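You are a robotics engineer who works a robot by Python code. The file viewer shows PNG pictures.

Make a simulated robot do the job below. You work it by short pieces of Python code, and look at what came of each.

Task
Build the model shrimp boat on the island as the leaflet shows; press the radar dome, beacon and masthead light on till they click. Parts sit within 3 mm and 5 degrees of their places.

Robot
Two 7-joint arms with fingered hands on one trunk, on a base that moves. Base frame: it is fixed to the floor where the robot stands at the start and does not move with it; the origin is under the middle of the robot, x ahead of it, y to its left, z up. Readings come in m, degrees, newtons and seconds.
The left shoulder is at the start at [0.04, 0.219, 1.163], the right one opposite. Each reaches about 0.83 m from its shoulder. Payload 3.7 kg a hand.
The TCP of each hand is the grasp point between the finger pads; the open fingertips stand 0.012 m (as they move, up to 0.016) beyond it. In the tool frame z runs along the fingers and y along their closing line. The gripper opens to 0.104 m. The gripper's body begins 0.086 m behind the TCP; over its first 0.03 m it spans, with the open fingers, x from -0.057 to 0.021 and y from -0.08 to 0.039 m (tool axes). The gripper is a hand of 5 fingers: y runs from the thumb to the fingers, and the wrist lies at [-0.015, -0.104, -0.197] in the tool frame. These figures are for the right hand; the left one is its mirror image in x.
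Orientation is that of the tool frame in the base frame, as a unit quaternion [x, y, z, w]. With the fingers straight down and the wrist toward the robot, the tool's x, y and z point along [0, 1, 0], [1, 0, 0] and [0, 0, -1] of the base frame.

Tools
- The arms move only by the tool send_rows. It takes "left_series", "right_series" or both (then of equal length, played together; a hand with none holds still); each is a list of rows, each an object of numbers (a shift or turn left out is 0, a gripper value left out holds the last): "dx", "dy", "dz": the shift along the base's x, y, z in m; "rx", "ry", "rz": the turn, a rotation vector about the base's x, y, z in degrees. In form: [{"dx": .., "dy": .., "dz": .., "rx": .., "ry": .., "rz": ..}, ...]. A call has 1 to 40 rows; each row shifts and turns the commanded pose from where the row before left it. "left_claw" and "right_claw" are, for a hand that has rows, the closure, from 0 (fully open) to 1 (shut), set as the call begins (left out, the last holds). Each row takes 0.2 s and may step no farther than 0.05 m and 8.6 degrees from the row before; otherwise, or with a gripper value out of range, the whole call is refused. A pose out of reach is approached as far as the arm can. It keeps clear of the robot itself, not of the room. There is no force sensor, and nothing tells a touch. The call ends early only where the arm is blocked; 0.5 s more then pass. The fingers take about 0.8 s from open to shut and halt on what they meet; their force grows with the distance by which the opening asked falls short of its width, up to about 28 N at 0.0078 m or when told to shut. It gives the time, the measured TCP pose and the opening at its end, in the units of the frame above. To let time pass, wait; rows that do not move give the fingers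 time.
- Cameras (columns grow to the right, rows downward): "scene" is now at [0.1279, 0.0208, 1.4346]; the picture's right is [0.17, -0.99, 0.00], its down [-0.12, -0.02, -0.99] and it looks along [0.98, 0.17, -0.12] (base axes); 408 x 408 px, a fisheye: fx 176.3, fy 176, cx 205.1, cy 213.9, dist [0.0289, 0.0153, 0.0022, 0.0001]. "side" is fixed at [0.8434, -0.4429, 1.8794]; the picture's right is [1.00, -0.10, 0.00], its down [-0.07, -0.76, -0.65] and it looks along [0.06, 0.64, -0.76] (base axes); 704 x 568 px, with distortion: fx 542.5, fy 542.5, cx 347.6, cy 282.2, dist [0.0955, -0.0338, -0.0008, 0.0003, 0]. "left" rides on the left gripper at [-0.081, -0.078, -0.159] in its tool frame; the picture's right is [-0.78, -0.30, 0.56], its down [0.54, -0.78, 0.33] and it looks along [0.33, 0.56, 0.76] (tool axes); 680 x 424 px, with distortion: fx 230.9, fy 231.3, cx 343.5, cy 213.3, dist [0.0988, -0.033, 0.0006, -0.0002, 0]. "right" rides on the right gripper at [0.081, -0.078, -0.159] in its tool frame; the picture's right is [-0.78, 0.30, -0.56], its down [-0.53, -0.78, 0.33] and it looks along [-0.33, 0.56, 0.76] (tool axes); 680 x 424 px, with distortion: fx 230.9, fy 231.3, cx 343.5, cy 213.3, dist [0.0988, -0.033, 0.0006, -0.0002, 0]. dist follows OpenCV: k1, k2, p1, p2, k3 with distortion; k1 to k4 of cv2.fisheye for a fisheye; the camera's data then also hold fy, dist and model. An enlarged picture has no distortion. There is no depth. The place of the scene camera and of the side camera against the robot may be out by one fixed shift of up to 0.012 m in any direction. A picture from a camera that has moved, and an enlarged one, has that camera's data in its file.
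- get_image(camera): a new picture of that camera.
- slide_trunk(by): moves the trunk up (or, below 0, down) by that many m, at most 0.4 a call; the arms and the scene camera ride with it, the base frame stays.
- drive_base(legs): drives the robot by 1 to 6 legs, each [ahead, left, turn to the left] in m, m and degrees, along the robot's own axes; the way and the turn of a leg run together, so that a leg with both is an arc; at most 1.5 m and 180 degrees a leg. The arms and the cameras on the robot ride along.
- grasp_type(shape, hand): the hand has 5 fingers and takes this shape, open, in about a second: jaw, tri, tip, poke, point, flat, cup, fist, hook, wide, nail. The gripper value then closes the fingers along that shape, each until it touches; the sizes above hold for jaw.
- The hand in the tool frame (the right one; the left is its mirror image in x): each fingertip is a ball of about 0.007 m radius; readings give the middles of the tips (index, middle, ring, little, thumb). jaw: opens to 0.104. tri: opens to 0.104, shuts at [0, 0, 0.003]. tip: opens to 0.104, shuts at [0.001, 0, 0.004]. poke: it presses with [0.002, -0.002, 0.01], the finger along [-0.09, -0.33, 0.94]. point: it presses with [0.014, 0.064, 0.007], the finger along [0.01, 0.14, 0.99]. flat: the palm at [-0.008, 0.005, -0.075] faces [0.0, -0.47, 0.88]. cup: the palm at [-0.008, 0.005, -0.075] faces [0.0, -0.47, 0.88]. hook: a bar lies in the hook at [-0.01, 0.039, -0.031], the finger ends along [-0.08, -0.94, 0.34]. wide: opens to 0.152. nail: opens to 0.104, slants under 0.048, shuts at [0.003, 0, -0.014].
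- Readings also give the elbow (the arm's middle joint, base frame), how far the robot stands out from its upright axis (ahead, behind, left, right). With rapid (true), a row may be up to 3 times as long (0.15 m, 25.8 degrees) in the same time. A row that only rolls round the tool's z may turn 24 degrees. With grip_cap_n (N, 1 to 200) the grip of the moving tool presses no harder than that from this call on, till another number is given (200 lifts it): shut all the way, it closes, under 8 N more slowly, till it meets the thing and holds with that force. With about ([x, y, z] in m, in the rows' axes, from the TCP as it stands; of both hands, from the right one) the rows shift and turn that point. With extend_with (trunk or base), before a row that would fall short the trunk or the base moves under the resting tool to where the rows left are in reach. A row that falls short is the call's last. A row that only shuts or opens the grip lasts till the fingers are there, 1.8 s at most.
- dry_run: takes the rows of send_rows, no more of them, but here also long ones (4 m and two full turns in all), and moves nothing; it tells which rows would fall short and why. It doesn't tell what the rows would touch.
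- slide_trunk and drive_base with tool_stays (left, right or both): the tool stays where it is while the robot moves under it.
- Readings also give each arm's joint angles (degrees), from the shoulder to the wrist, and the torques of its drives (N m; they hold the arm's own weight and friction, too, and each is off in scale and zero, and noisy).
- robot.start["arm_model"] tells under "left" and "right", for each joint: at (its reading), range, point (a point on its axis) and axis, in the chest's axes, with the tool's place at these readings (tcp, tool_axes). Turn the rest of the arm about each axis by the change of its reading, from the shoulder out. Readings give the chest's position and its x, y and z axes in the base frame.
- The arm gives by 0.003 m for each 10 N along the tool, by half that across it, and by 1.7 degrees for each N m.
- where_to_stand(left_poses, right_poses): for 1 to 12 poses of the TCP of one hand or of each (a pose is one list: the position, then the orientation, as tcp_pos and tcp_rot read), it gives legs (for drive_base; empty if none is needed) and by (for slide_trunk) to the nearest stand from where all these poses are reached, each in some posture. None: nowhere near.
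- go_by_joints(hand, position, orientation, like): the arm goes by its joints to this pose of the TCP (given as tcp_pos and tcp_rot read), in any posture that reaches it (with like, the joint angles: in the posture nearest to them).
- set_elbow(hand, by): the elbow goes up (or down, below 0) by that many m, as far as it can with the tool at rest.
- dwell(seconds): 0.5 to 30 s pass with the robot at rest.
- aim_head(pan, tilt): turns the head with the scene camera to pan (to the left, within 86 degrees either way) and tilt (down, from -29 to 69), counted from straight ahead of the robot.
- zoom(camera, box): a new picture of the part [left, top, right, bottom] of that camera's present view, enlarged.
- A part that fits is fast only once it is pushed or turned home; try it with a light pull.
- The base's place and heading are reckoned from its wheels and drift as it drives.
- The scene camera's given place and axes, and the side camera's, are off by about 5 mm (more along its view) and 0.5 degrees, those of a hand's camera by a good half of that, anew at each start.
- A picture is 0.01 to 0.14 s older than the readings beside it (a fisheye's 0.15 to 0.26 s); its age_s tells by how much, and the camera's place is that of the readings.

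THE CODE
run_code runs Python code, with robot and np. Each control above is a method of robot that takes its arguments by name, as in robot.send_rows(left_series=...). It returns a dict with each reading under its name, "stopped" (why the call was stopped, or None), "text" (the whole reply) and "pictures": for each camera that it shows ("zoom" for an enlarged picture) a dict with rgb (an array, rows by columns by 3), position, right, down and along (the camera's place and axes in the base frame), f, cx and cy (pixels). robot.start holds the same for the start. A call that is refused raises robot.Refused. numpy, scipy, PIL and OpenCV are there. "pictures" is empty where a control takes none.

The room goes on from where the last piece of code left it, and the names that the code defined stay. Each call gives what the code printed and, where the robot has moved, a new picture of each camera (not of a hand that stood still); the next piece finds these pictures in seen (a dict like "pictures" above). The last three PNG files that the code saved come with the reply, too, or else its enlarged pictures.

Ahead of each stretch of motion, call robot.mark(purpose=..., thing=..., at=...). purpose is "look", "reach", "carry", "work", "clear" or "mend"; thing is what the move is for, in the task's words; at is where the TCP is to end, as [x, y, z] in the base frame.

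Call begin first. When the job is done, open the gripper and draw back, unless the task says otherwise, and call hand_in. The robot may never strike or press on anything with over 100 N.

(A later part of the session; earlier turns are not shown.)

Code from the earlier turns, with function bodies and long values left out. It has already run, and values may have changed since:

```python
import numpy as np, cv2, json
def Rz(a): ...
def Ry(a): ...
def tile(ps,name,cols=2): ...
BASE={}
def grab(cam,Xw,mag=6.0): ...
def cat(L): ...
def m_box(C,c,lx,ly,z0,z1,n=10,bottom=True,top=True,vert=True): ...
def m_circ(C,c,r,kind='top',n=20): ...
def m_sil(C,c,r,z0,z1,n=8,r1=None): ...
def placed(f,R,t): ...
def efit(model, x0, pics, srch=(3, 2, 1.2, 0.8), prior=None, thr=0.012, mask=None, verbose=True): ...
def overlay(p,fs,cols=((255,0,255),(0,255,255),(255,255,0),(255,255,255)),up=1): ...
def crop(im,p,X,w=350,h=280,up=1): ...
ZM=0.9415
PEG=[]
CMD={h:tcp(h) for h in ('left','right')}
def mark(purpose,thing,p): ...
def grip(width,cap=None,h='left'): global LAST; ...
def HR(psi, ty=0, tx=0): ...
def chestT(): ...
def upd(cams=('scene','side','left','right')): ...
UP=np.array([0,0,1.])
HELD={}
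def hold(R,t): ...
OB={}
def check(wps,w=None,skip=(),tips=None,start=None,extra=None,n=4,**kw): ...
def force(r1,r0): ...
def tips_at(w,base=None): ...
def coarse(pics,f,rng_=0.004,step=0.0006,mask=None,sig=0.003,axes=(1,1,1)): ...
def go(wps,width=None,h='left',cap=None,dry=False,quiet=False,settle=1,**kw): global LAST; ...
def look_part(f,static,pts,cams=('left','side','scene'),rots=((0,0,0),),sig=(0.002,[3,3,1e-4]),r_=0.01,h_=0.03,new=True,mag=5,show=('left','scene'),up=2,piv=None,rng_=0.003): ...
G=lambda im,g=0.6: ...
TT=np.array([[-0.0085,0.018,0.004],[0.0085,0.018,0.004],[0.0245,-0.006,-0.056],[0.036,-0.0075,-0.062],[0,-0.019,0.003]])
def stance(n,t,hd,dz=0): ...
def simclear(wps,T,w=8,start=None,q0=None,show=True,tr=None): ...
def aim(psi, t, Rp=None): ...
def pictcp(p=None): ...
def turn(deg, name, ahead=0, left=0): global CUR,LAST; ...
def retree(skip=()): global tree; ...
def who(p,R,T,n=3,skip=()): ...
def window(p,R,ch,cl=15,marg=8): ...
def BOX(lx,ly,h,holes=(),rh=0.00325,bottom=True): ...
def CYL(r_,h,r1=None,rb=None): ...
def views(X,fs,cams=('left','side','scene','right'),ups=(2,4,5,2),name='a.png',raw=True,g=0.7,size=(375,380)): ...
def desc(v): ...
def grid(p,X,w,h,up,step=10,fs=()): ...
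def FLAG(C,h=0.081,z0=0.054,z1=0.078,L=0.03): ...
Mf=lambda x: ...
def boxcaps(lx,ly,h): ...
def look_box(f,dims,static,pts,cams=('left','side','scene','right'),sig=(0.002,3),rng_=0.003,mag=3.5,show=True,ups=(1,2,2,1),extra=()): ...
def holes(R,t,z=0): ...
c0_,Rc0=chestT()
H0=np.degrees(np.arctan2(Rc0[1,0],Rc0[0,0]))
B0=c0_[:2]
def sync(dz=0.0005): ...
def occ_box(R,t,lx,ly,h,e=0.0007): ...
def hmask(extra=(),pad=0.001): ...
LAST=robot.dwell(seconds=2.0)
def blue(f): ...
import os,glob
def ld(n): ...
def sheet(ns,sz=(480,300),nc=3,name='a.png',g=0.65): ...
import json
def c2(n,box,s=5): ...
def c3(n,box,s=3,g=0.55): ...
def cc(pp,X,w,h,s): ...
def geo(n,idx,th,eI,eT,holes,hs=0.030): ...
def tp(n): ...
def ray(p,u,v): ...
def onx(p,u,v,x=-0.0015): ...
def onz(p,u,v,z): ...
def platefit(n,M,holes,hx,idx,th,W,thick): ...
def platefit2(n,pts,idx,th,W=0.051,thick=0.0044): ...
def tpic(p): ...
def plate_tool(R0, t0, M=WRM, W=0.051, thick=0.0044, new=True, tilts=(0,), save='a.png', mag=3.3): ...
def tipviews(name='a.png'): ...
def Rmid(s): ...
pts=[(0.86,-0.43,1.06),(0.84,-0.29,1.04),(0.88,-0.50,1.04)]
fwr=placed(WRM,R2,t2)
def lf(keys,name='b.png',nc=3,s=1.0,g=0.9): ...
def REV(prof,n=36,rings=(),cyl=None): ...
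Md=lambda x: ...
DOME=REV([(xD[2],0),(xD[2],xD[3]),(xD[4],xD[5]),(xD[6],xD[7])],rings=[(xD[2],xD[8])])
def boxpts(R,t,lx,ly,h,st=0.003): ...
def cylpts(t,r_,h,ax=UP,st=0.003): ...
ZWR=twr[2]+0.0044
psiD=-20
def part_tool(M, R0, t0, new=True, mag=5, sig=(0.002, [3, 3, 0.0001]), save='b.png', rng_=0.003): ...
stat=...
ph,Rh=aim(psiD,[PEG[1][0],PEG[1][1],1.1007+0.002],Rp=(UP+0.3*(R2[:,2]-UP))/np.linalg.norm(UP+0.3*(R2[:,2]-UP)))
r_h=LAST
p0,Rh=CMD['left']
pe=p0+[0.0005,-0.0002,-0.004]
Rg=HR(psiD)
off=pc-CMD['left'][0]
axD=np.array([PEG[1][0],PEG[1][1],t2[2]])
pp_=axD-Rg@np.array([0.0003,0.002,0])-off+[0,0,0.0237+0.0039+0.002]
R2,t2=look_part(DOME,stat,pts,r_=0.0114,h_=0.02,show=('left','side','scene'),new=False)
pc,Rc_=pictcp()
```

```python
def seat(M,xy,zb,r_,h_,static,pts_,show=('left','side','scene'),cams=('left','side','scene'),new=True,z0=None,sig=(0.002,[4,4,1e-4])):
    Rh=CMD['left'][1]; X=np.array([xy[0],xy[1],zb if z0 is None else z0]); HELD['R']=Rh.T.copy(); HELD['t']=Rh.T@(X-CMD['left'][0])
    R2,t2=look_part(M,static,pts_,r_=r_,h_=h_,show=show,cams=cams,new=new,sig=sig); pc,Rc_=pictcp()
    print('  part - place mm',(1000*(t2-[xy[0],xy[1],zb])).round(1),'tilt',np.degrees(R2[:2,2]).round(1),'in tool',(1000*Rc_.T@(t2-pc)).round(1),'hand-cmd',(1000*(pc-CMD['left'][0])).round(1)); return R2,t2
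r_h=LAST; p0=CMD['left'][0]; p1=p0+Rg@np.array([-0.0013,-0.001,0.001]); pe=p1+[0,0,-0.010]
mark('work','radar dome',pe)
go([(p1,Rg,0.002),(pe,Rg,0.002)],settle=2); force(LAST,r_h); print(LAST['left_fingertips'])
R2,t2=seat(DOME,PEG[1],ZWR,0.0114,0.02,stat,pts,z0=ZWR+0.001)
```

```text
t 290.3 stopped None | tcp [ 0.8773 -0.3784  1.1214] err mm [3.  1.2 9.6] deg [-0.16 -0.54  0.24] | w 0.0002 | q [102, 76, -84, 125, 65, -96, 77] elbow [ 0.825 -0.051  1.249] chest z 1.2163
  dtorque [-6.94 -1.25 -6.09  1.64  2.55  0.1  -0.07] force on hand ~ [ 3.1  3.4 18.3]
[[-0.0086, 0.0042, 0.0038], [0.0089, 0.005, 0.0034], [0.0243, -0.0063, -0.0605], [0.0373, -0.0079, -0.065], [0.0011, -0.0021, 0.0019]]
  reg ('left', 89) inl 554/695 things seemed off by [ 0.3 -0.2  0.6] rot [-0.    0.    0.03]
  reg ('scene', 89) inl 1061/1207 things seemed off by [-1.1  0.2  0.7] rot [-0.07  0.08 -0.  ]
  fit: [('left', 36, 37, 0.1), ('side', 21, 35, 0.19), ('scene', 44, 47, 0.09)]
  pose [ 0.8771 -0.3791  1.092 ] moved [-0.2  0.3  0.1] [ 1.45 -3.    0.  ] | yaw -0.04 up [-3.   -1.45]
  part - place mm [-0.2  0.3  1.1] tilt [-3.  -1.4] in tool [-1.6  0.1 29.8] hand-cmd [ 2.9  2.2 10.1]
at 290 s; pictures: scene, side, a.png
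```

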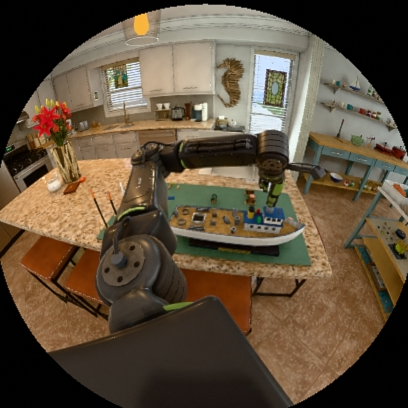

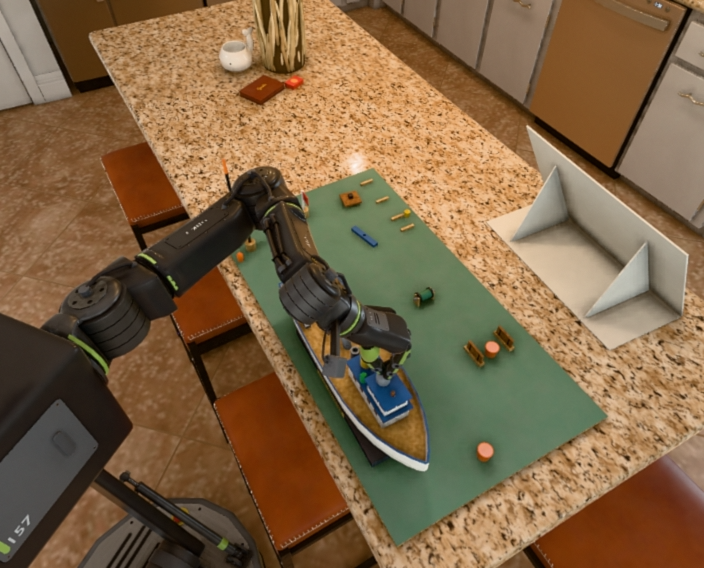

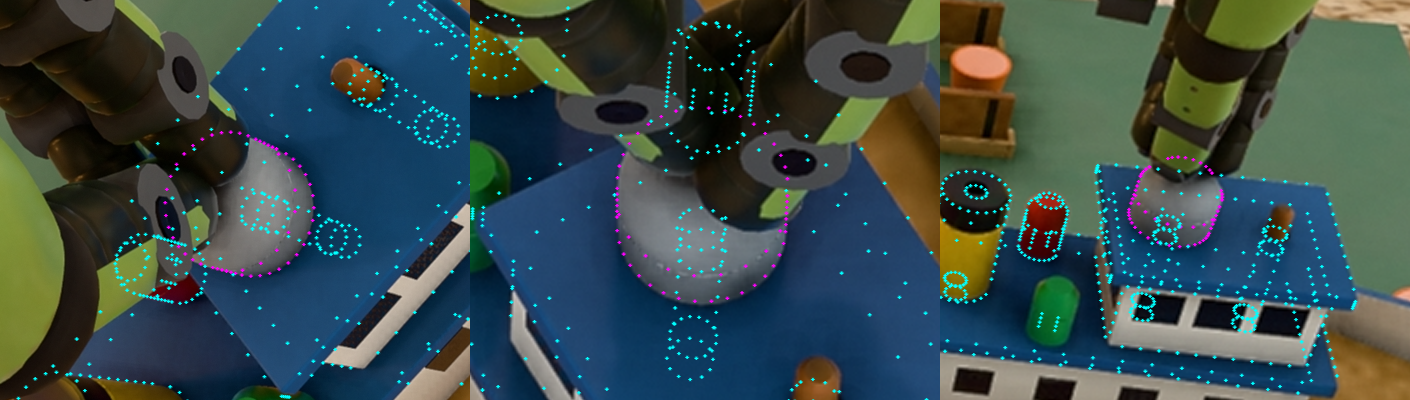

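```python
fs=sorted(glob.glob('pics/*zoom.json'),key=lambda s:int(os.path.basename(s).split('_')[0]))
sp=np.array(BASE['side']['position']); sides=[]
for f in fs[-60:]:
    j=json.load(open(f))
    if np.linalg.norm(np.array(j['position'])-sp)<0.01: sides.append((int(os.path.basename(f).split('_')[0]),j))
print([n for n,j in sides])
def sidepic(n,j):
    p=dict(grab_side0); p.update(rgb=ld(n),f=j['f'],cx=j['cx'],cy=j['cy']); return p
grab_side0=grab('side',np.array([PEG[1][0],PEG[1][1],ZWR]))
X=np.array([PEG[1][0],PEG[1][1],ZWR+0.003]); ims=[]
fseat=placed(lambda C:m_circ(C,(0,0,0),0.0114,'front',24),np.eye(3),np.array([PEG[1][0],PEG[1][1],ZWR]))
for n,j in sides[-4:]:
    p=sidepic(n,j); ims.append(G(crop(overlay(p,[fseat,fwr],up=3),p,X,480,400,3),0.6))
for n,j in sides[-4:]:
    p=sidepic(n,j); ims.append(G(crop(overlay(p,[],up=3),p,X,480,400,3),0.6))
tile(ims[1:4]+ims[5:],'a.png',3)
```

```text
[1254, 1266, 1278, 1299, 1314, 1329, 1346, 1361]
at 290 s; pictures: a.png
```

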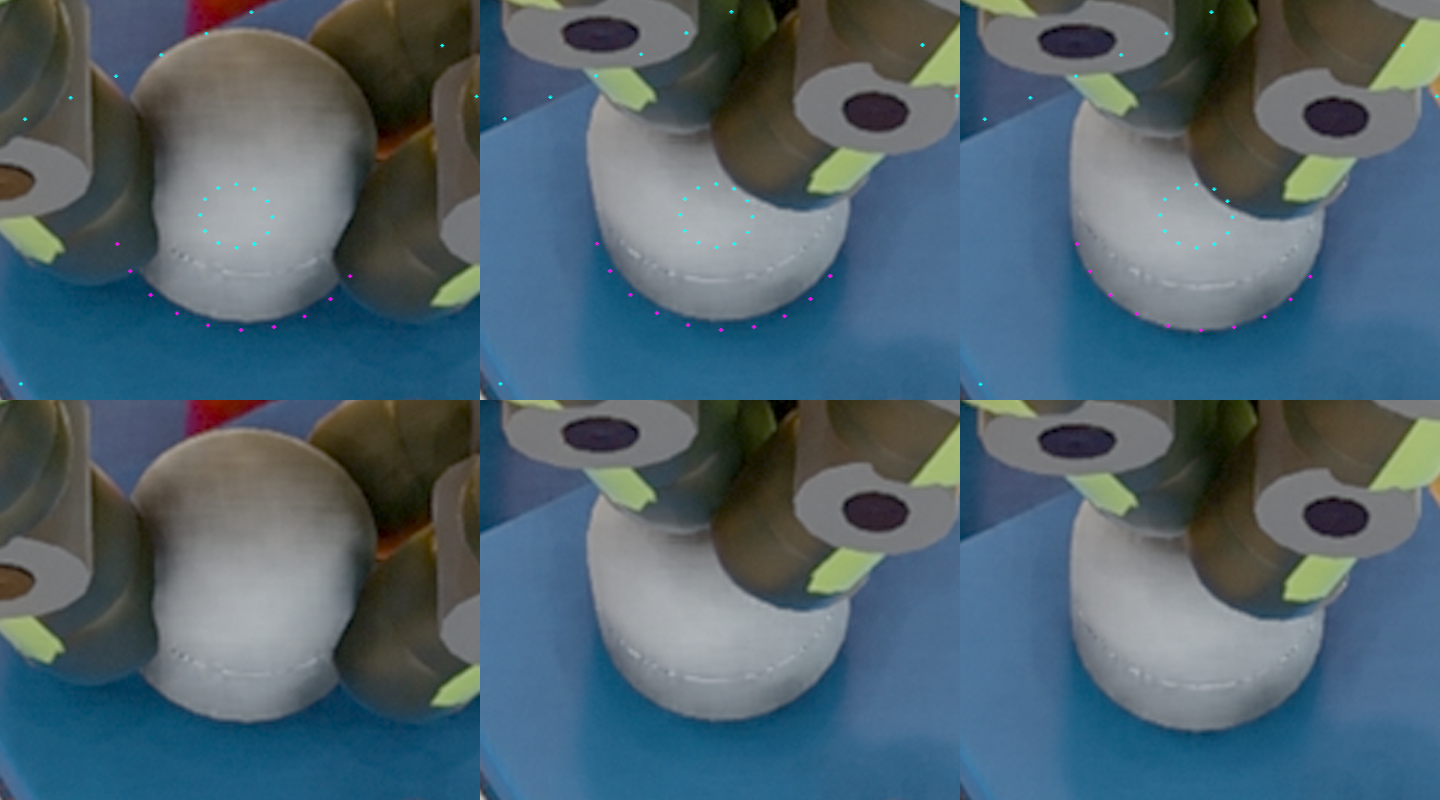

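```python
off=np.array([0.0005,0.0,0.0003])
pgD=np.array([PEG[1][0],PEG[1][1],ZWR+0.0137])-Rg@np.array([0.0003,0.0008,0])-off
mark('work','radar dome',pgD)
go([(np.array([pgD[0],pgD[1],pp_[2]+0.001]),Rg,0.006)],settle=0)
go([(np.array([pgD[0],pgD[1],pp_[2]-0.002]),Rg,0.001),(pgD,Rg,0.006)],width=0.032,settle=1)
grip(0.012,cap=3); r_h=LAST
R2,t2=seat(DOME,PEG[1],ZWR,0.0114,0.02,stat,pts); pside0=grab('side',X)
go([(pgD+[0,0,0.003],Rg,0.001)],settle=2); force(LAST,r_h); print(LAST['left_fingertips'])
R2,t2=seat(DOME,PEG[1],ZWR,0.0114,0.02,stat,pts); pside1=grab('side',X)
tile([G(crop(overlay(p,[fseat],up=3),p,X,480,400,3),0.6) for p in (pside0,pside1)],'b.png',2)
```

```text
t 291.6 stopped None | tcp [ 0.8745 -0.3795  1.1239] err mm [-1.4 -0.1  0.1] deg [ 0.34  0.24 -0.08] | w 0.0002 | q [103, 75, -84, 124, 66, -96, 76] elbow [ 0.824 -0.053  1.249] chest z 1.2166
t 294.6 stopped None | tcp [ 0.8744 -0.3794  1.1033] err mm [-1.6 -0.  -1.1] deg [ 0.34  0.24 -0.08] | w 0.0317 | q [100, 76, -85, 125, 64, -94, 78] elbow [ 0.826 -0.05   1.243] chest z 1.2166
t 295.5 stopped None | tcp [ 0.8747 -0.3796  1.1035] err mm [-1.2 -0.2 -0.9] deg [ 0.24  0.18 -0.08] | w 0.018 | q [100, 76, -85, 125, 64, -94, 77] elbow [ 0.826 -0.05   1.243] chest z 1.2166
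tips [[-0.008, 0.0153, 0.004], [0.009, 0.0151, 0.0039], [0.0248, -0.007, -0.056], [0.0355, -0.0076, -0.0624], [-0.0005, -0.0189, 0.0031]]
  reg ('left', 90) inl 436/481 things seemed off by [-1.1 -0.1  1.2] rot [0.02 0.18 0.04]
  reg ('scene', 90) inl 1060/1208 things seemed off by [-1.2  0.1  1. ] rot [-0.1   0.15 -0.03]
  fit: [('left', 18, 20, 0.11), ('side', 24, 32, 0.13), ('scene', 27, 30, 0.16)]
  pose [ 0.8766 -0.379   1.0924] moved [-0.7  0.4  1.4] [2.83 2.52 0.  ] | yaw 0.06 up [ 2.52 -2.83]
  part - place mm [-0.7  0.4  1.4] tilt [ 2.5 -2.8] in tool [ 0.1  0.2 12. ] hand-cmd [0.4 0.3 0.1]
t 297.1 stopped None | tcp [ 0.8763 -0.3806  1.1054] err mm [ 0.4 -1.2 -2. ] deg [ 0.34  0.24 -0.08] | w 0.0166 | q [100, 76, -85, 125, 64, -94, 77] elbow [ 0.823 -0.051  1.245] chest z 1.2154
  dtorque [ 2.22 -0.38  1.54 -0.17 -0.35  0.17  0.04] force on hand ~ [ 0.3  0.3 -5.1]
[[-0.0093, 0.0147, 0.0042], [0.0087, 0.0142, 0.0036], [0.025, -0.0057, -0.0605], [0.0367, -0.0071, -0.0667], [-0.0005, -0.0189, 0.0031]]
  reg ('left', 91) inl 434/496 things seemed off by [-0.3 -0.5  0.3] rot [0.05 0.24 0.08]
  reg ('scene', 91) inl 1058/1205 things seemed off by [-1.2  0.2  0.9] rot [-0.11  0.14 -0.02]
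  fit: [('left', 24, 25, 0.09), ('side', 19, 27, 0.15), ('scene', 27, 32, 0.2)]
  pose [ 0.8766 -0.3791  1.0924] moved [-0.7  0.3  1.4] [1.48 3.12 0.  ] | yaw 0.04 up [ 3.12 -1.48]
  part - place mm [-0.7  0.3  1.4] tilt [ 3.1 -1.5] in tool [-0.3 -0.5 13. ] hand-cmd [ 1.1  0.3 -1.9]
at 297 s; pictures: scene, left, side, a.png, b.png
```

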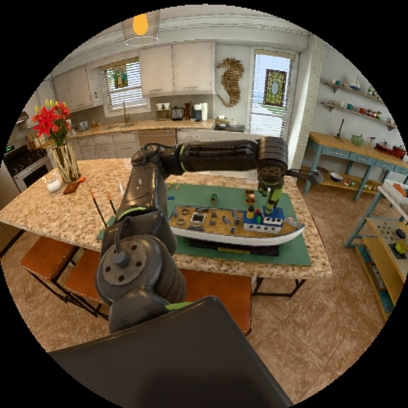

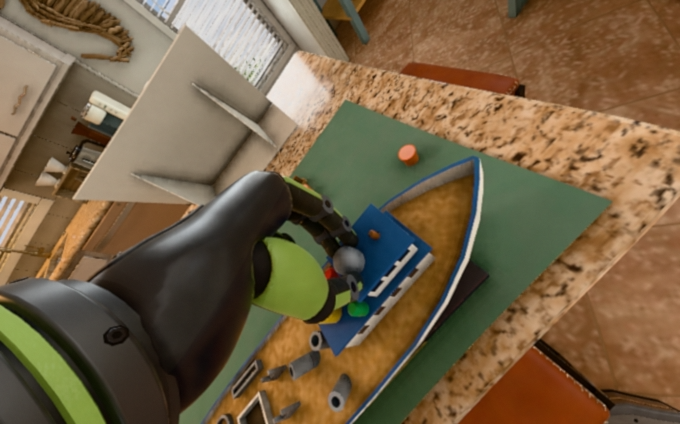

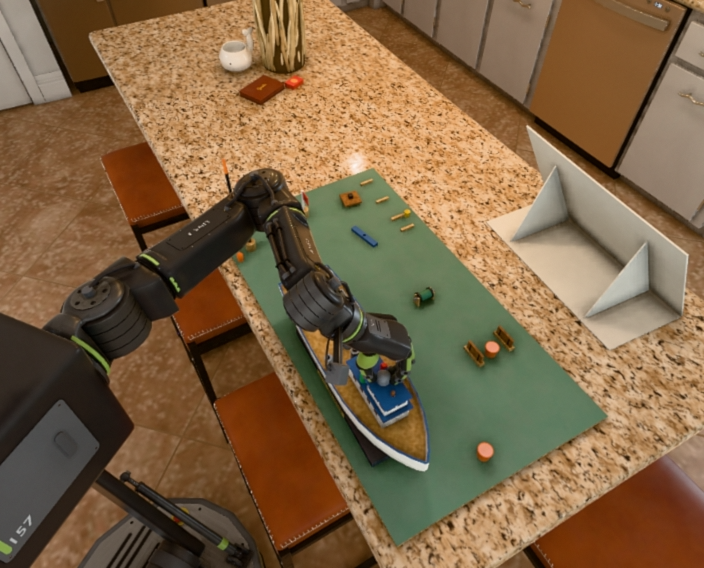

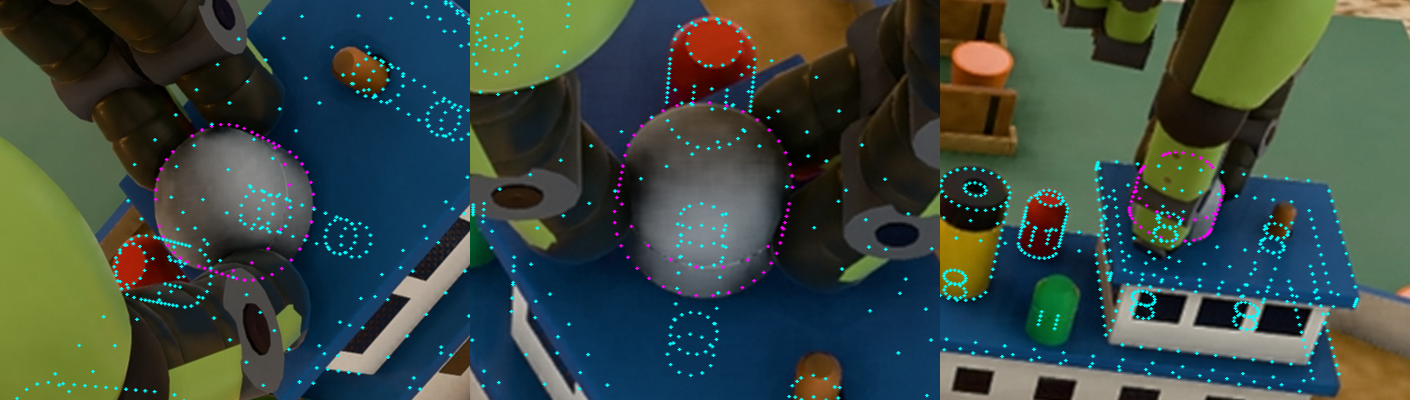

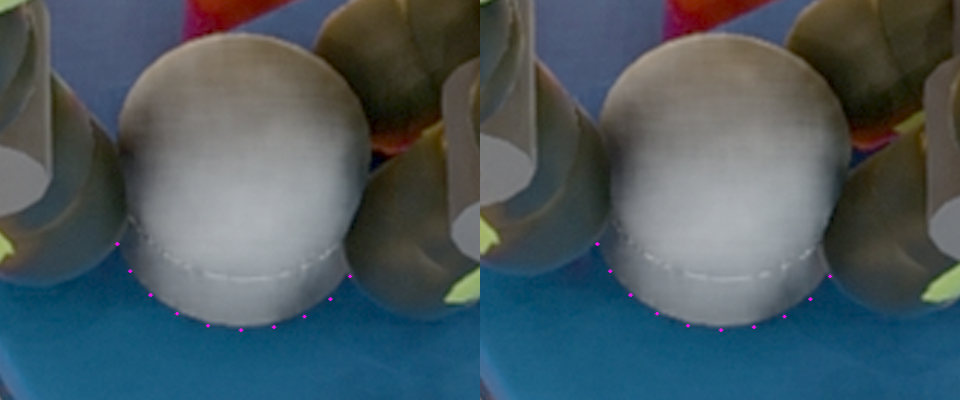

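```python
mark('clear','radar dome',CMD['left'][0]); grip(0.034)
OB['dome']=cylpts([PEG[1][0],PEG[1][1],ZWR],0.0114,0.02); retree()
print(B0,H0,c0_,chestT()[0])
Tb=tips_at(0.024,TT); pB=np.array([0.7995,0.1171,ZM+0.017]); pP=np.array([PEG[2][0],PEG[2][1],ZWR+0.017])
print('pick hand clearance',[(ps_,who(pB,HR(ps_),Tb,1,skip=('beacon',))[0]) for ps_ in range(-120,121,15)])
print('place hand clearance',[(ps_,who(pP,HR(ps_),Tb,1,skip=('peg3','wr','wh'))[0]) for ps_ in range(-120,121,15)])
retree(('beacon',))
for t_s in (-0.263,-0.2,-0.14):
    for hd in (-50,-40,-30,-20,-10,0):
        ch=stance(B0[0],t_s,hd)
        print(t_s,hd,'pick',[ (ps_,len(window(pB,HR(ps_),ch))*3) for ps_ in (-60,-30,0,30,60,90) if window(pB,HR(ps_),ch)],'place',[(ps_,len(window(pP,HR(ps_),ch))*3) for ps_ in (-90,-60,-30,-15,0,15) if window(pP,HR(ps_),ch)])
retree()
```

```text
t 298.4 stopped None | tcp [ 0.8753 -0.3797  1.1067] err mm [-0.7 -0.3 -0.6] deg [ 0.24  0.18 -0.08] | w 0.0347 | q [100, 76, -85, 125, 64, -94, 77] elbow [ 0.823 -0.051  1.245] chest z 1.2162
tips [[-0.0069, 0.0247, 0.0039], [0.0092, 0.0248, 0.0026], [0.0245, -0.0065, -0.0562], [0.0367, -0.0063, -0.0626], [-0.0001, -0.0251, 0.0026]]
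[ 0.3386 -0.2633] -52.149210422818825 [ 0.3386 -0.2633  1.2244] [ 0.3384 -0.2632  1.2249]
pick hand clearance [(-120, (-31, 'outA_rod', 16)), (-105, (-31, 'outB_rod', 16)), (-90, (-24, 'outB_rod', 16)), (-75, (-18, 'outA_rod', 15)), (-60, (-18, 'outA_rod', 15)), (-45, (-19, 'outA_rod', 15)), (-30, (-19, 'outA_rod', 15)), (-15, (-12, 'outA_rod', 15)), (0, (-9, 'outA_rod', 4)), (15, (-10, 'outA_rod', 2)), (30, (-7, 'outA_rod', 2)), (45, (-10, 'outA_rod', 0)), (60, (-4, 'outA', 1)), (75, (1, 'outA', 1)), (90, (7, 'outA', 1)), (105, (12, 'outA', 1)), (120, (16, 'outA_rod', 13))]
place hand clearance [(-120, (-4, 'dome', 11)), (-105, (-7, 'dome', 11)), (-90, (-7, 'dome', 11)), (-75, (-7, 'dome', 11)), (-60, (-3, 'dome', 11)), (-45, (2, 'dome', 11)), (-30, (7, 'dome', 11)), (-15, (11, 'dome', 11)), (0, (9, 'dome', 3)), (15, (4, 'dome', 3)), (30, (-1, 'dome', 3)), (45, (-7, 'dome', 3)), (60, (-6, 'dome', 3)), (75, (-7, 'dome', 3)), (90, (-7, 'dome', 1)), (105, (-7, 'dome', 1)), (120, (-6, 'dome', 1))]
-0.263 -50 pick [] place [(-90, 45), (-60, 45), (-30, 48), (-15, 39), (0, 33), (15, 24)]
-0.263 -40 pick [] place [(-90, 60), (-60, 60), (-30, 66), (-15, 60), (0, 48), (15, 39)]
-0.263 -30 pick [(60, 3)] place [(-90, 72), (-60, 75), (-30, 78), (-15, 75), (0, 63), (15, 51)]
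-0.263 -20 pick [(-60, 12), (-30, 6), (0, 3), (30, 6), (60, 15), (90, 6)] place [(-90, 75), (-60, 84), (-30, 90), (-15, 93), (0, 78), (15, 66)]
-0.263 -10 pick [(-60, 30), (-30, 18), (0, 18), (30, 21), (60, 33), (90, 21)] place [(-90, 72), (-60, 93), (-30, 96), (-15, 99), (0, 102), (15, 84)]
-0.263 0 pick [(-60, 45), (-30, 36), (0, 33), (30, 39), (60, 45), (90, 30)] place [(-90, 69), (-60, 90), (-30, 102), (-15, 93), (0, 78)]
-0.2 -50 pick [] place [(-90, 57), (-60, 57), (-30, 60), (-15, 51), (0, 39), (15, 33)]
-0.2 -40 pick [] place [(-90, 69), (-60, 69), (-30, 75), (-15, 66), (0, 57), (15, 45)]
-0.2 -30 pick [(60, 3)] place [(-90, 78), (-60, 81), (-30, 87), (-15, 90), (0, 72), (15, 60)]
-0.2 -20 pick [(-60, 12), (-30, 9), (0, 6), (30, 12), (60, 18), (90, 9)] place [(-90, 75), (-60, 90), (-30, 93), (-15, 96), (0, 96), (15, 75)]
-0.2 -10 pick [(-60, 27), (-30, 21), (0, 21), (30, 27), (60, 30), (90, 18)] place [(-90, 72), (-60, 96), (-30, 99), (-15, 96), (0, 84)]
-0.2 0 pick [(-60, 45), (-30, 36), (0, 39), (30, 42), (60, 42), (90, 30)] place [(-60, 51), (-30, 6)]
-0.14 -50 pick [] place [(-90, 66), (-60, 66), (-30, 72), (-15, 60), (0, 48), (15, 39)]
-0.14 -40 pick [] place [(-90, 75), (-60, 78), (-30, 81), (-15, 78), (0, 66), (15, 54)]
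-0.14 -30 pick [(-60, 3), (60, 3)] place [(-90, 78), (-60, 87), (-30, 90), (-15, 93), (0, 84), (15, 72)]
-0.14 -20 pick [(-60, 15), (-30, 9), (0, 12), (30, 24), (60, 18), (90, 12)] place [(-90, 75), (-60, 93), (-30, 96), (-15, 99), (0, 90)]
-0.14 -10 pick [(-60, 33), (-30, 24), (0, 27), (30, 36), (60, 27), (90, 21)] place [(-60, 81), (-30, 45)]
-0.14 0 pick [(-60, 45), (-30, 42), (0, 39), (30, 45), (60, 39), (90, 30)] place []
at 298 s; pictures: scene, left, side
```

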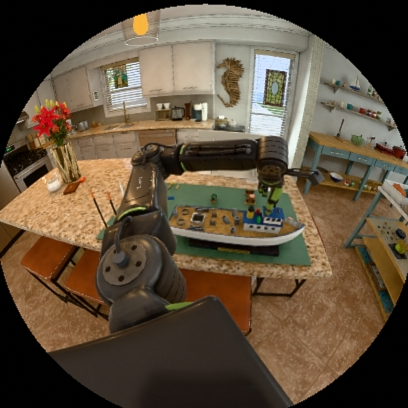

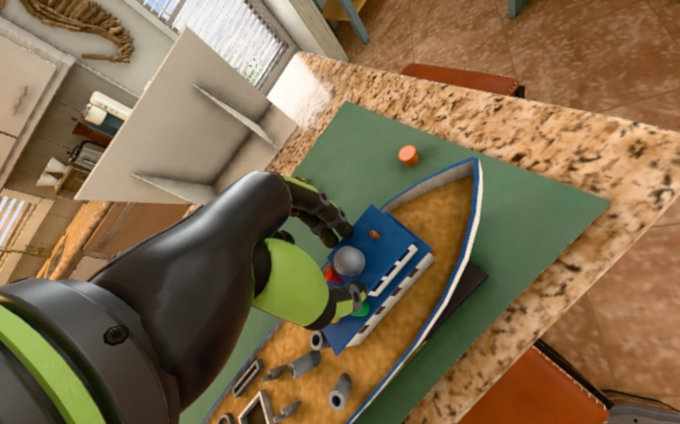

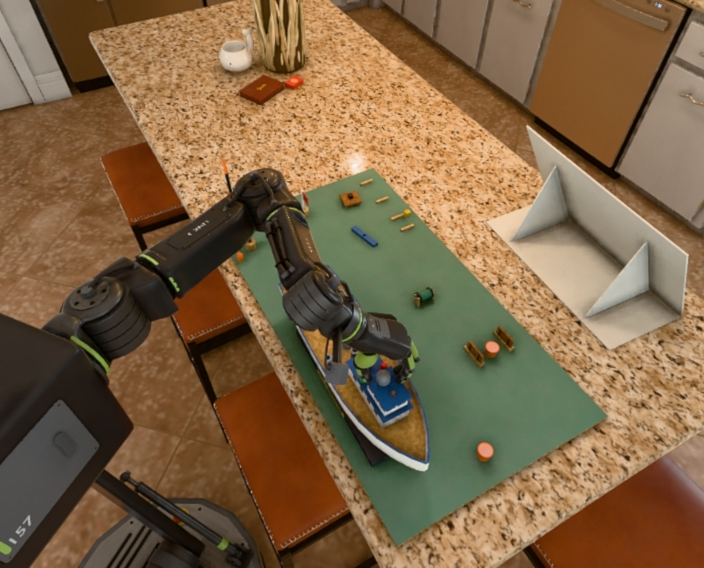

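```python
upd()
XS=dict(hatch=(1.1198,0.1756,ZM+0.008),winch=(1.105,-0.181,ZM+0.012),beacon=(0.7995,0.1171,ZM+0.012),ml=(1.2153,0.0598,ZM+0.01))
PS={k:[grab(c,np.array(X),6) for c in ('side','scene')] for k,X in XS.items()}
tile([G(crop(overlay(PS[k][i],[],up=u),PS[k][i],np.array(XS[k]),370,370,u),0.65) for i,u in ((0,2),(1,4)) for k in XS],'a.png',4)
lf([(1,2),(2,3),(2,4),(2,0),(2,1),(2,2)],s=490/613)
```

```text
at 298 s; pictures: a.png, b.png
```

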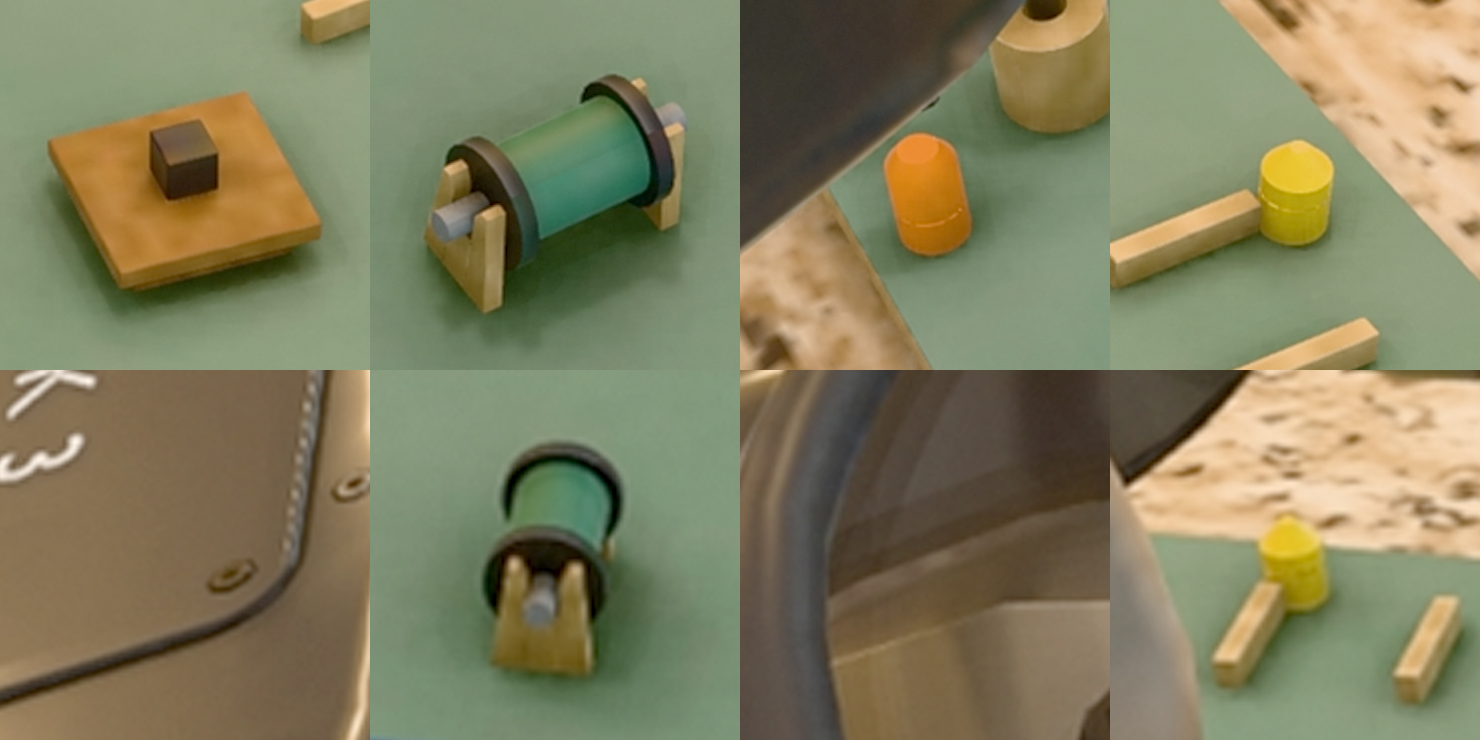

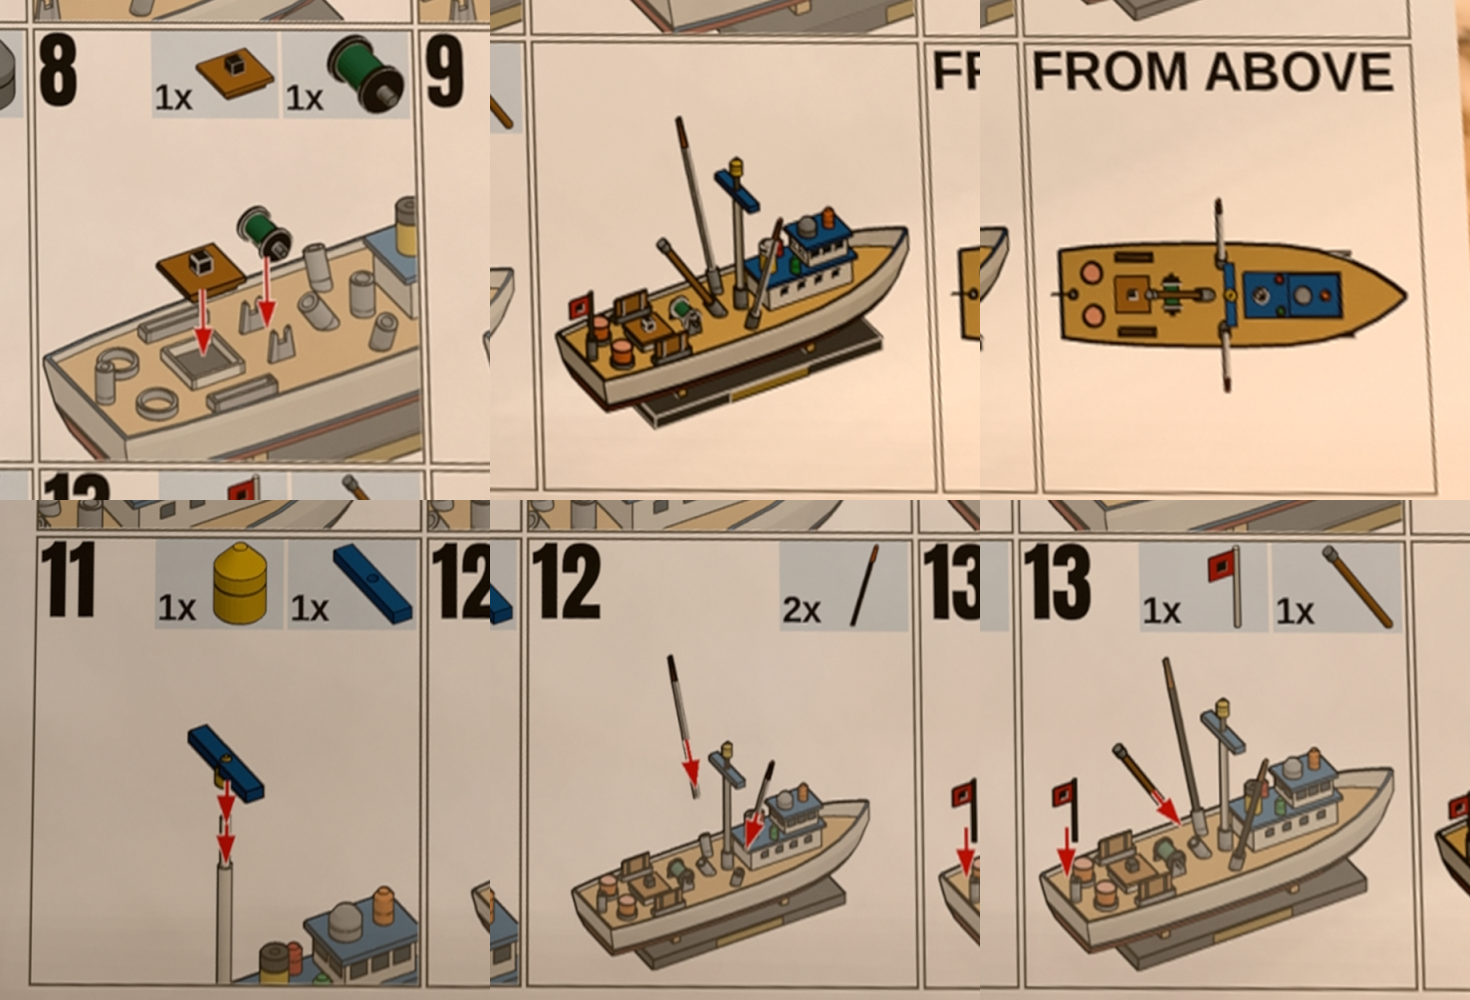

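```python
m=hmask(); I3=np.eye(3)
Mb=lambda x: placed(REV([(x[2],0),(x[2],x[3]),(x[4],x[5])],rings=[(x[2],x[6])]),I3,np.array([x[0],x[1],ZM]))
xB=efit(Mb,[0.7995,0.1171,0.0068,0.0195,0.0036,0.0237,0.0078],PS['beacon'][:1],srch=(1.2,0.8,0.5),prior=[0.003]*2+[0.001,0.002,0.001,0.001,0.001]); print('beacon',xB)
xL=efit(Mb,[1.2153,0.0598,0.0077,0.014,0.002,0.0205,0.0078],PS['ml'][:1],srch=(1.2,0.8,0.5),prior=[0.003]*2+[0.001,0.002,0.001,0.001,0.001]); print('ml',xL)
def HATCHM(d):
    lx,ly,z0,z1,k,zk=d
    return lambda C: cat([m_box(C,(0,0),lx,ly,z0,z1,10),m_box(C,(0,0),k,k,z1,zk,4)])
Mh=lambda x: placed(HATCHM(x[3:]),Rz(np.degrees(x[2])),np.array([x[0],x[1],ZM]))
best=None
for z0 in (0.003,0.005,0.007):
    x=efit(Mh,[1.1198,0.1756-(z0-0.003)*1.3,np.radians(-8.3),0.0447,0.0461,z0,z0+0.004,0.011,z0+0.016],PS['hatch'][:1],srch=(2,1.2,0.8,0.5),prior=[0.003,0.003,0.05,0.002,0.002,0.001,0.001,0.002,0.002]); print('hatch',x,np.degrees(x[2]))
    if z0==0.005: xH=x
def WINCHM(d):
    rf,lf_,tf,rd,ra,la=d
    Q=Ry(90)
    def g(C):
        c=Q.T@C; L=[]
        for s in (1,-1):
            z0,z1=sorted((s*(lf_-tf),s*lf_)); L+= [m_circ(c,(0,0,z0),rf,'bottom',20),m_circ(c,(0,0,z1),rf,'top',20),m_sil(c,(0,0),rf,z0+0.0005,z1-0.0005,2)]
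            L+=[m_circ(c,(0,0,s*la),ra,'top' if s>0 else 'bottom',10),m_sil(c,(0,0),ra,s*(la-0.005),s*(la-0.0005),3)]
        L.append(m_sil(c,(0,0),rd,-lf_+tf+0.003,lf_-tf-0.003,8)); P,T,v=cat(L)
        # hide what lies behind the drum or a flange
        for r_,a_,b_ in ((rd,-lf_,lf_),(rf,-lf_,-lf_+tf),(rf,lf_-tf,lf_)):
            D=c-P; D/=np.linalg.norm(D,axis=1)[:,None]; S=P[:,None]+np.linspace(0.0008,0.04,60)[None,:,None]*D[:,None]
            v=v&~((np.hypot(S[...,0],S[...,1])<r_-0.0003)&(S[...,2]>a_+0.0002)&(S[...,2]<b_-0.0002)).any(1)
        return P@Q.T,T@Q.T,v
    return g
Mw=lambda x: placed(WINCHM(x[4:]),Rz(np.degrees(x[3])),np.array(x[:3]))
x0=np.array([1.105,-0.181,ZM+0.015,0,0.0115,0.017,0.003,0.009,0.0028,0.026])
x0[:3]+=coarse(PS['winch'],Mw(x0),0.006,0.001,None,sig=0.006)
xW=efit(Mw,x0,PS['winch'],srch=(2,1.2,0.8,0.5),prior=[0.003]*3+[0.05]+[0.002,0.002,0.001,0.002,0.001,0.003]); print('winch',xW,np.degrees(xW[3]))
MS=dict(hatch=Mh(xH),winch=Mw(xW),beacon=Mb(xB),ml=Mb(xL))
tile([G(crop(overlay(PS[k][i],[MS[k]],up=u),PS[k][i],np.array(XS[k]),370,370,u),0.65) for i,u in ((0,2),(1,4)) for k in XS],'a.png',4)
```

```text
fit: [('side', 55, 57, 0.04)]
beacon [0.7995 0.117  0.0068 0.0186 0.0032 0.0232 0.0076]
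  fit: [('side', 52, 56, 0.07)]
ml [1.2154 0.06   0.0071 0.0149 0.0019 0.0204 0.0087]
  fit: [('side', 74, 94, 0.09)]
hatch [ 1.1207  0.1763 -0.1391  0.0451  0.0496  0.0049  0.0067  0.0105  0.019 ] -7.969744101754549
  fit: [('side', 75, 94, 0.08)]
hatch [ 1.1197  0.1743 -0.1407  0.0449  0.0495  0.007   0.0087  0.0104  0.021 ] -8.059309161715086
  fit: [('side', 79, 81, 0.11)]
hatch [ 1.1193  0.1713 -0.1448  0.0448  0.044   0.0072  0.0089  0.0115  0.0243] -8.298451738321408
  fit: [('side', 93, 99, 0.08), ('scene', 74, 85, 0.24)]
winch [ 1.1057 -0.1805  0.9564  0.0151  0.0121  0.0164  0.0036  0.0092  0.0029  0.0257] 0.8636135570886723
at 298 s; pictures: a.png
```

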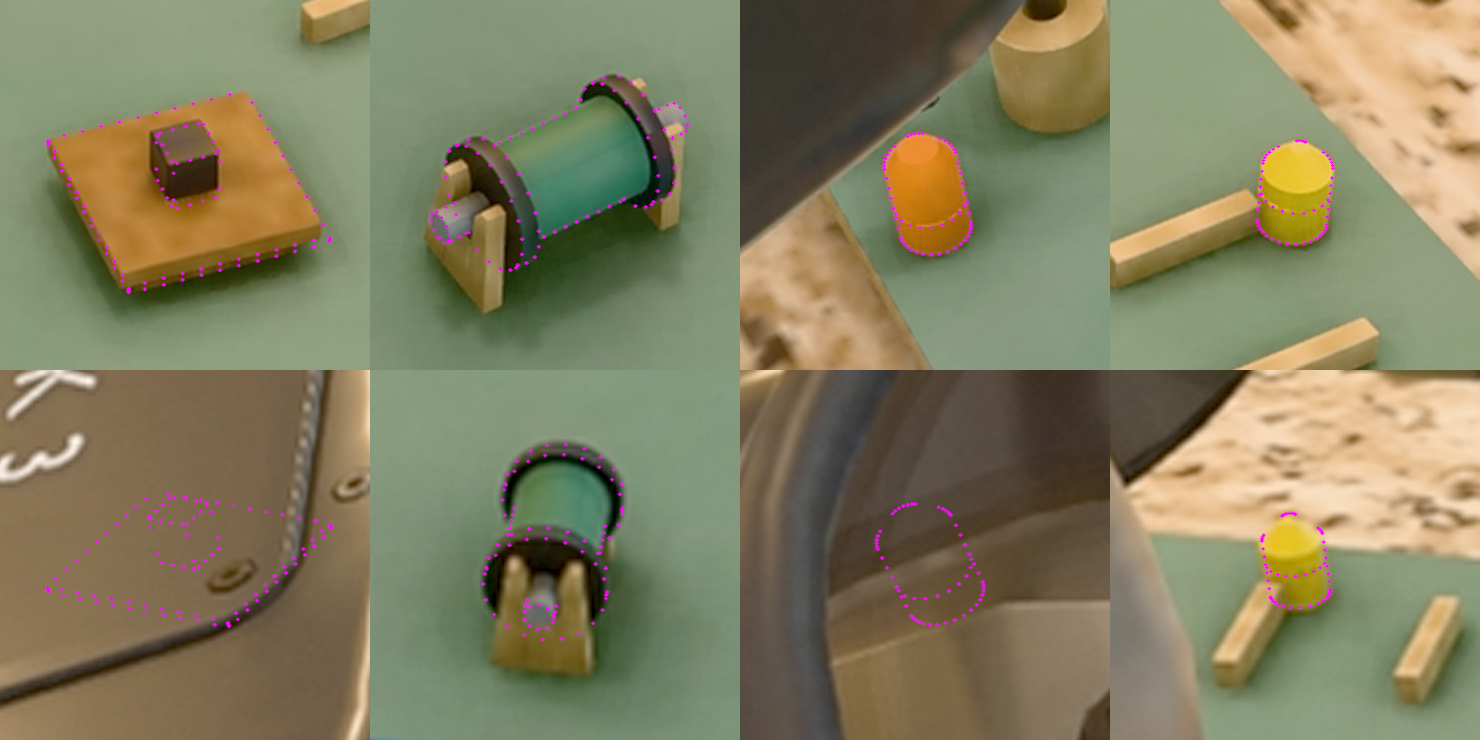

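```python
import time
BEACON=REV([(xB[2],0),(xB[2],xB[3]),(xB[4],xB[5])],rings=[(xB[2],xB[6])]); MLM=REV([(xL[2],0),(xL[2],xL[3]),(xL[4],xL[5])],rings=[(xL[2],xL[6])]); WINCH=WINCHM(xW[4:])
pB=np.array([xB[0],xB[1],ZM+0.017])
for ps_ in (45,60,75,90,105):
    print(ps_,[(ty,tx,who(pB,HR(ps_,ty,tx),Tb,1,skip=('beacon',))[0][0]) for ty in (-15,0,10) for tx in (-10,0,10,20)])
tasks=dict(beacon=(pB,(75,90,105)),peg2=(pP,(-30,-15,0)),hatch=((1.119,0.172,ZM+0.012),(-8,82,-98)),coam=((0.879,-0.158,1.04),(0,90,-90)),winch=((1.106,-0.18,ZM+0.018),(-89,)),brk=((0.879,-0.208,1.043),(-90,)),
 door1=((1.112,-0.349,ZM+0.024),(0,)),door2=((1.186,-0.348,ZM+0.024),(0,)),slotS=((0.832,-0.16,1.048),(0,)),slotP=((0.925,-0.16,1.048),(0,)),basA=((1.004,-0.519,ZM+0.018),(-60,-30)),basB=((1.146,-0.359,ZM+0.018),(-90,-70)),ringS=((0.8525,-0.104,1.043),(-60,-30,0)))
retree(('beacon','hatch','winch','door1','door2','basA','basB'))
t0=time.time()
print('%-14s'%'t hd',*['%-9s'%k for k in tasks])
for t_s in (-0.263,-0.20,-0.14):
    for hd in (-50,-40,-30,-20,-10,0):
        ch=stance(B0[0],t_s,hd); row=[]
        for k,(p,pss) in tasks.items():
            b=max((len(window(np.array(p),HR(s),ch))*3,s) for s in pss); row.append('%-9s'%('%d@%d'%b if b[0] else '.'))
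        print('%-14s'%('%.2f %d'%(t_s,hd)),*row)
retree(); print(time.time()-t0)
```

```text
45 [(-15, -10, -6), (-15, 0, -6), (-15, 10, -3), (-15, 20, 3), (0, -10, -14), (0, 0, -10), (0, 10, -8), (0, 20, 0), (10, -10, -11), (10, 0, -8), (10, 10, -6), (10, 20, 1)]
60 [(-15, -10, -4), (-15, 0, -2), (-15, 10, 0), (-15, 20, 2), (0, -10, -7), (0, 0, -4), (0, 10, -3), (0, 20, 1), (10, -10, -19), (10, 0, -10), (10, 10, -9), (10, 20, -3)]
75 [(-15, -10, 2), (-15, 0, 3), (-15, 10, 3), (-15, 20, 4), (0, -10, 0), (0, 0, 1), (0, 10, 2), (0, 20, 3), (10, -10, -14), (10, 0, -7), (10, 10, -2), (10, 20, 0)]
90 [(-15, -10, 7), (-15, 0, 7), (-15, 10, 7), (-15, 20, 7), (0, -10, 7), (0, 0, 7), (0, 10, 7), (0, 20, 7), (10, -10, -8), (10, 0, -6), (10, 10, 2), (10, 20, 5)]
105 [(-15, -10, 12), (-15, 0, 12), (-15, 10, 12), (-15, 20, 12), (0, -10, 12), (0, 0, 12), (0, 10, 13), (0, 20, 12), (10, -10, -3), (10, 0, -2), (10, 10, 0), (10, 20, 7)]
t hd           beacon    peg2      hatch     coam      winch     brk       door1     door2     slotS     slotP     basA      basB      ringS    
-0.26 -50      .         48@-30    .         .         63@-89    3@-90     63@0      78@0      .         .         54@-60    .         .        
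-0.26 -40      .         66@-30    .         18@0      .         24@-90    75@0      .         .         21@0      54@-60    .         .        
-0.26 -30      .         78@-30    .         39@-90    .         48@-90    81@0      .         .         42@0      39@-60    .         21@0     
-0.26 -20      9@75      93@-15    .         57@-90    .         63@-90    .         .         48@0      57@0      .         .         39@0     
-0.26 -10      24@75     102@0     .         69@-90    .         69@-90    .         .         63@0      72@0      .         .         54@0     
-0.26 0        39@75     102@-30   .         75@0      .         69@-90    .         .         75@0      84@0      .         .         69@0     
-0.20 -50      .         60@-30    75@82     6@-90     63@-89    18@-90    72@0      .         .         15@0      60@-60    .         .        
-0.20 -40      .         75@-30    .         33@0      .         36@-90    81@0      .         .         33@0      45@-60    .         9@-30    
-0.20 -30      .         90@-15    .         48@0      .         54@-90    .         .         39@0      54@0      .         .         36@0     
-0.20 -20      9@90      96@0      .         63@-90    .         69@-90    .         .         54@0      69@0      .         .         51@0     
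-0.20 -10      21@75     99@-30    .         75@0      .         72@-90    .         .         75@0      78@0      .         .         63@0     
-0.20 0        33@75     6@-30     .         84@0      .         69@-90    .         .         84@0      87@0      .         .         78@0     
-0.14 -50      .         72@-30    21@82     9@0       63@-89    9@-90     78@0      .         .         9@0       54@-60    .         .        
-0.14 -40      .         81@-30    45@82     27@0      .         27@-90    .         .         27@0      30@0      .         .         21@-30   
-0.14 -30      .         93@-15    3@-8      45@0      .         48@-90    .         .         45@0      51@0      .         .         45@0     
-0.14 -20      12@90     99@-15    .         72@0      .         75@-90    .         .         63@0      75@0      .         .         63@0     
-0.14 -10      24@75     45@-30    .         84@0      .         72@-90    .         .         81@0      87@0      .         .         75@0     
-0.14 0        33@75     .         .         93@0      .         69@-90    .         .         96@0      93@0      .         .         84@0     
2.9142212867736816
at 298 s; pictures: none, as the robot has not moved
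```

```python
p0,R0h=CMD['left']
wps=[(p0+[0,0,0.03],R0h,0.015),(p0+[-0.02,0.0,0.07],HR(-8),0.03)]
T=np.array(LAST['left_fingertips']); check(wps,tips=T); simclear(wps,T)
# where the turn takes the hand and the elbow
def swing(p,deg): b=np.array([B0[0],B0[1],0]); return b+Rz(deg)@(np.array(p)-b)
for dg in (10,20,30,40,50): print(dg,swing(wps[-1][0],dg).round(3),who(swing(wps[-1][0],dg),Rz(dg)@HR(-8),T,1))
if go(wps,dry=True):
    mark('clear','radar dome',wps[-1][0]); go(wps,width=0.024,settle=0)
    mark('reach','beacon',swing(wps[-1][0],50)); turn(50,'E')
    LAST=robot.aim_head(pan=10,tilt=40)
```

```text
clearances mm (pose/8,capsule): [('dome', 6, 0, 1), ('wr', 8, 0, 1), ('wh', 14, 0, 1), ('peg2', 15, 0, 1)]
6 rows (hand,caps,forearm,table,joint): [(6, 1, 156, 252, 19), (7, 1, 158, 260, 18), (16, 1, 161, 264, 16), (32, 1, 168, 273, 10), (49, 1, 203, 308, 9), (55, 1, 216, 319, 9)]
  end q [128, 67, -103, 122, 76, -105, 91] elbow [ 0.823 -0.074  1.31 ] wrist [ 0.755 -0.351  1.375]
10 [ 0.868 -0.288  1.177] [(75, 'funnel', 1)]
20 [ 0.864 -0.195  1.177] [(120, 'brk0.90', 1)]
30 [ 0.845 -0.105  1.177] [(117, 'flagsock', 1)]
40 [ 0.81  -0.02   1.177] [(119, 'outA_rod', 7)]
50 [0.76  0.058 1.177] [(78, 'outA_rod', 3)]
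6 every row is in reach
t 300.1 stopped None | tcp [ 0.8556 -0.3794  1.177 ] err mm [-0.3  0.  -0.4] deg [-0.03  0.18 -0.08] | w 0.0255 | q [112, 68, -83, 122, 73, -112, 88] elbow [ 0.832 -0.087  1.277] chest z 1.2141
base [0.4219, 0.066, 13.2] stopped None
t 302.6 stopped None | tcp [0.7606 0.0606 1.1772] err mm [-0.7 -1.9 -0.6] deg [-0.23  0.2  -0.09] | w 0.0255 | q [112, 68, -83, 122, 73, -112, 88] elbow [0.522 0.23  1.277] chest z 1.215
at 304 s; pictures: scene, right, left, side
```

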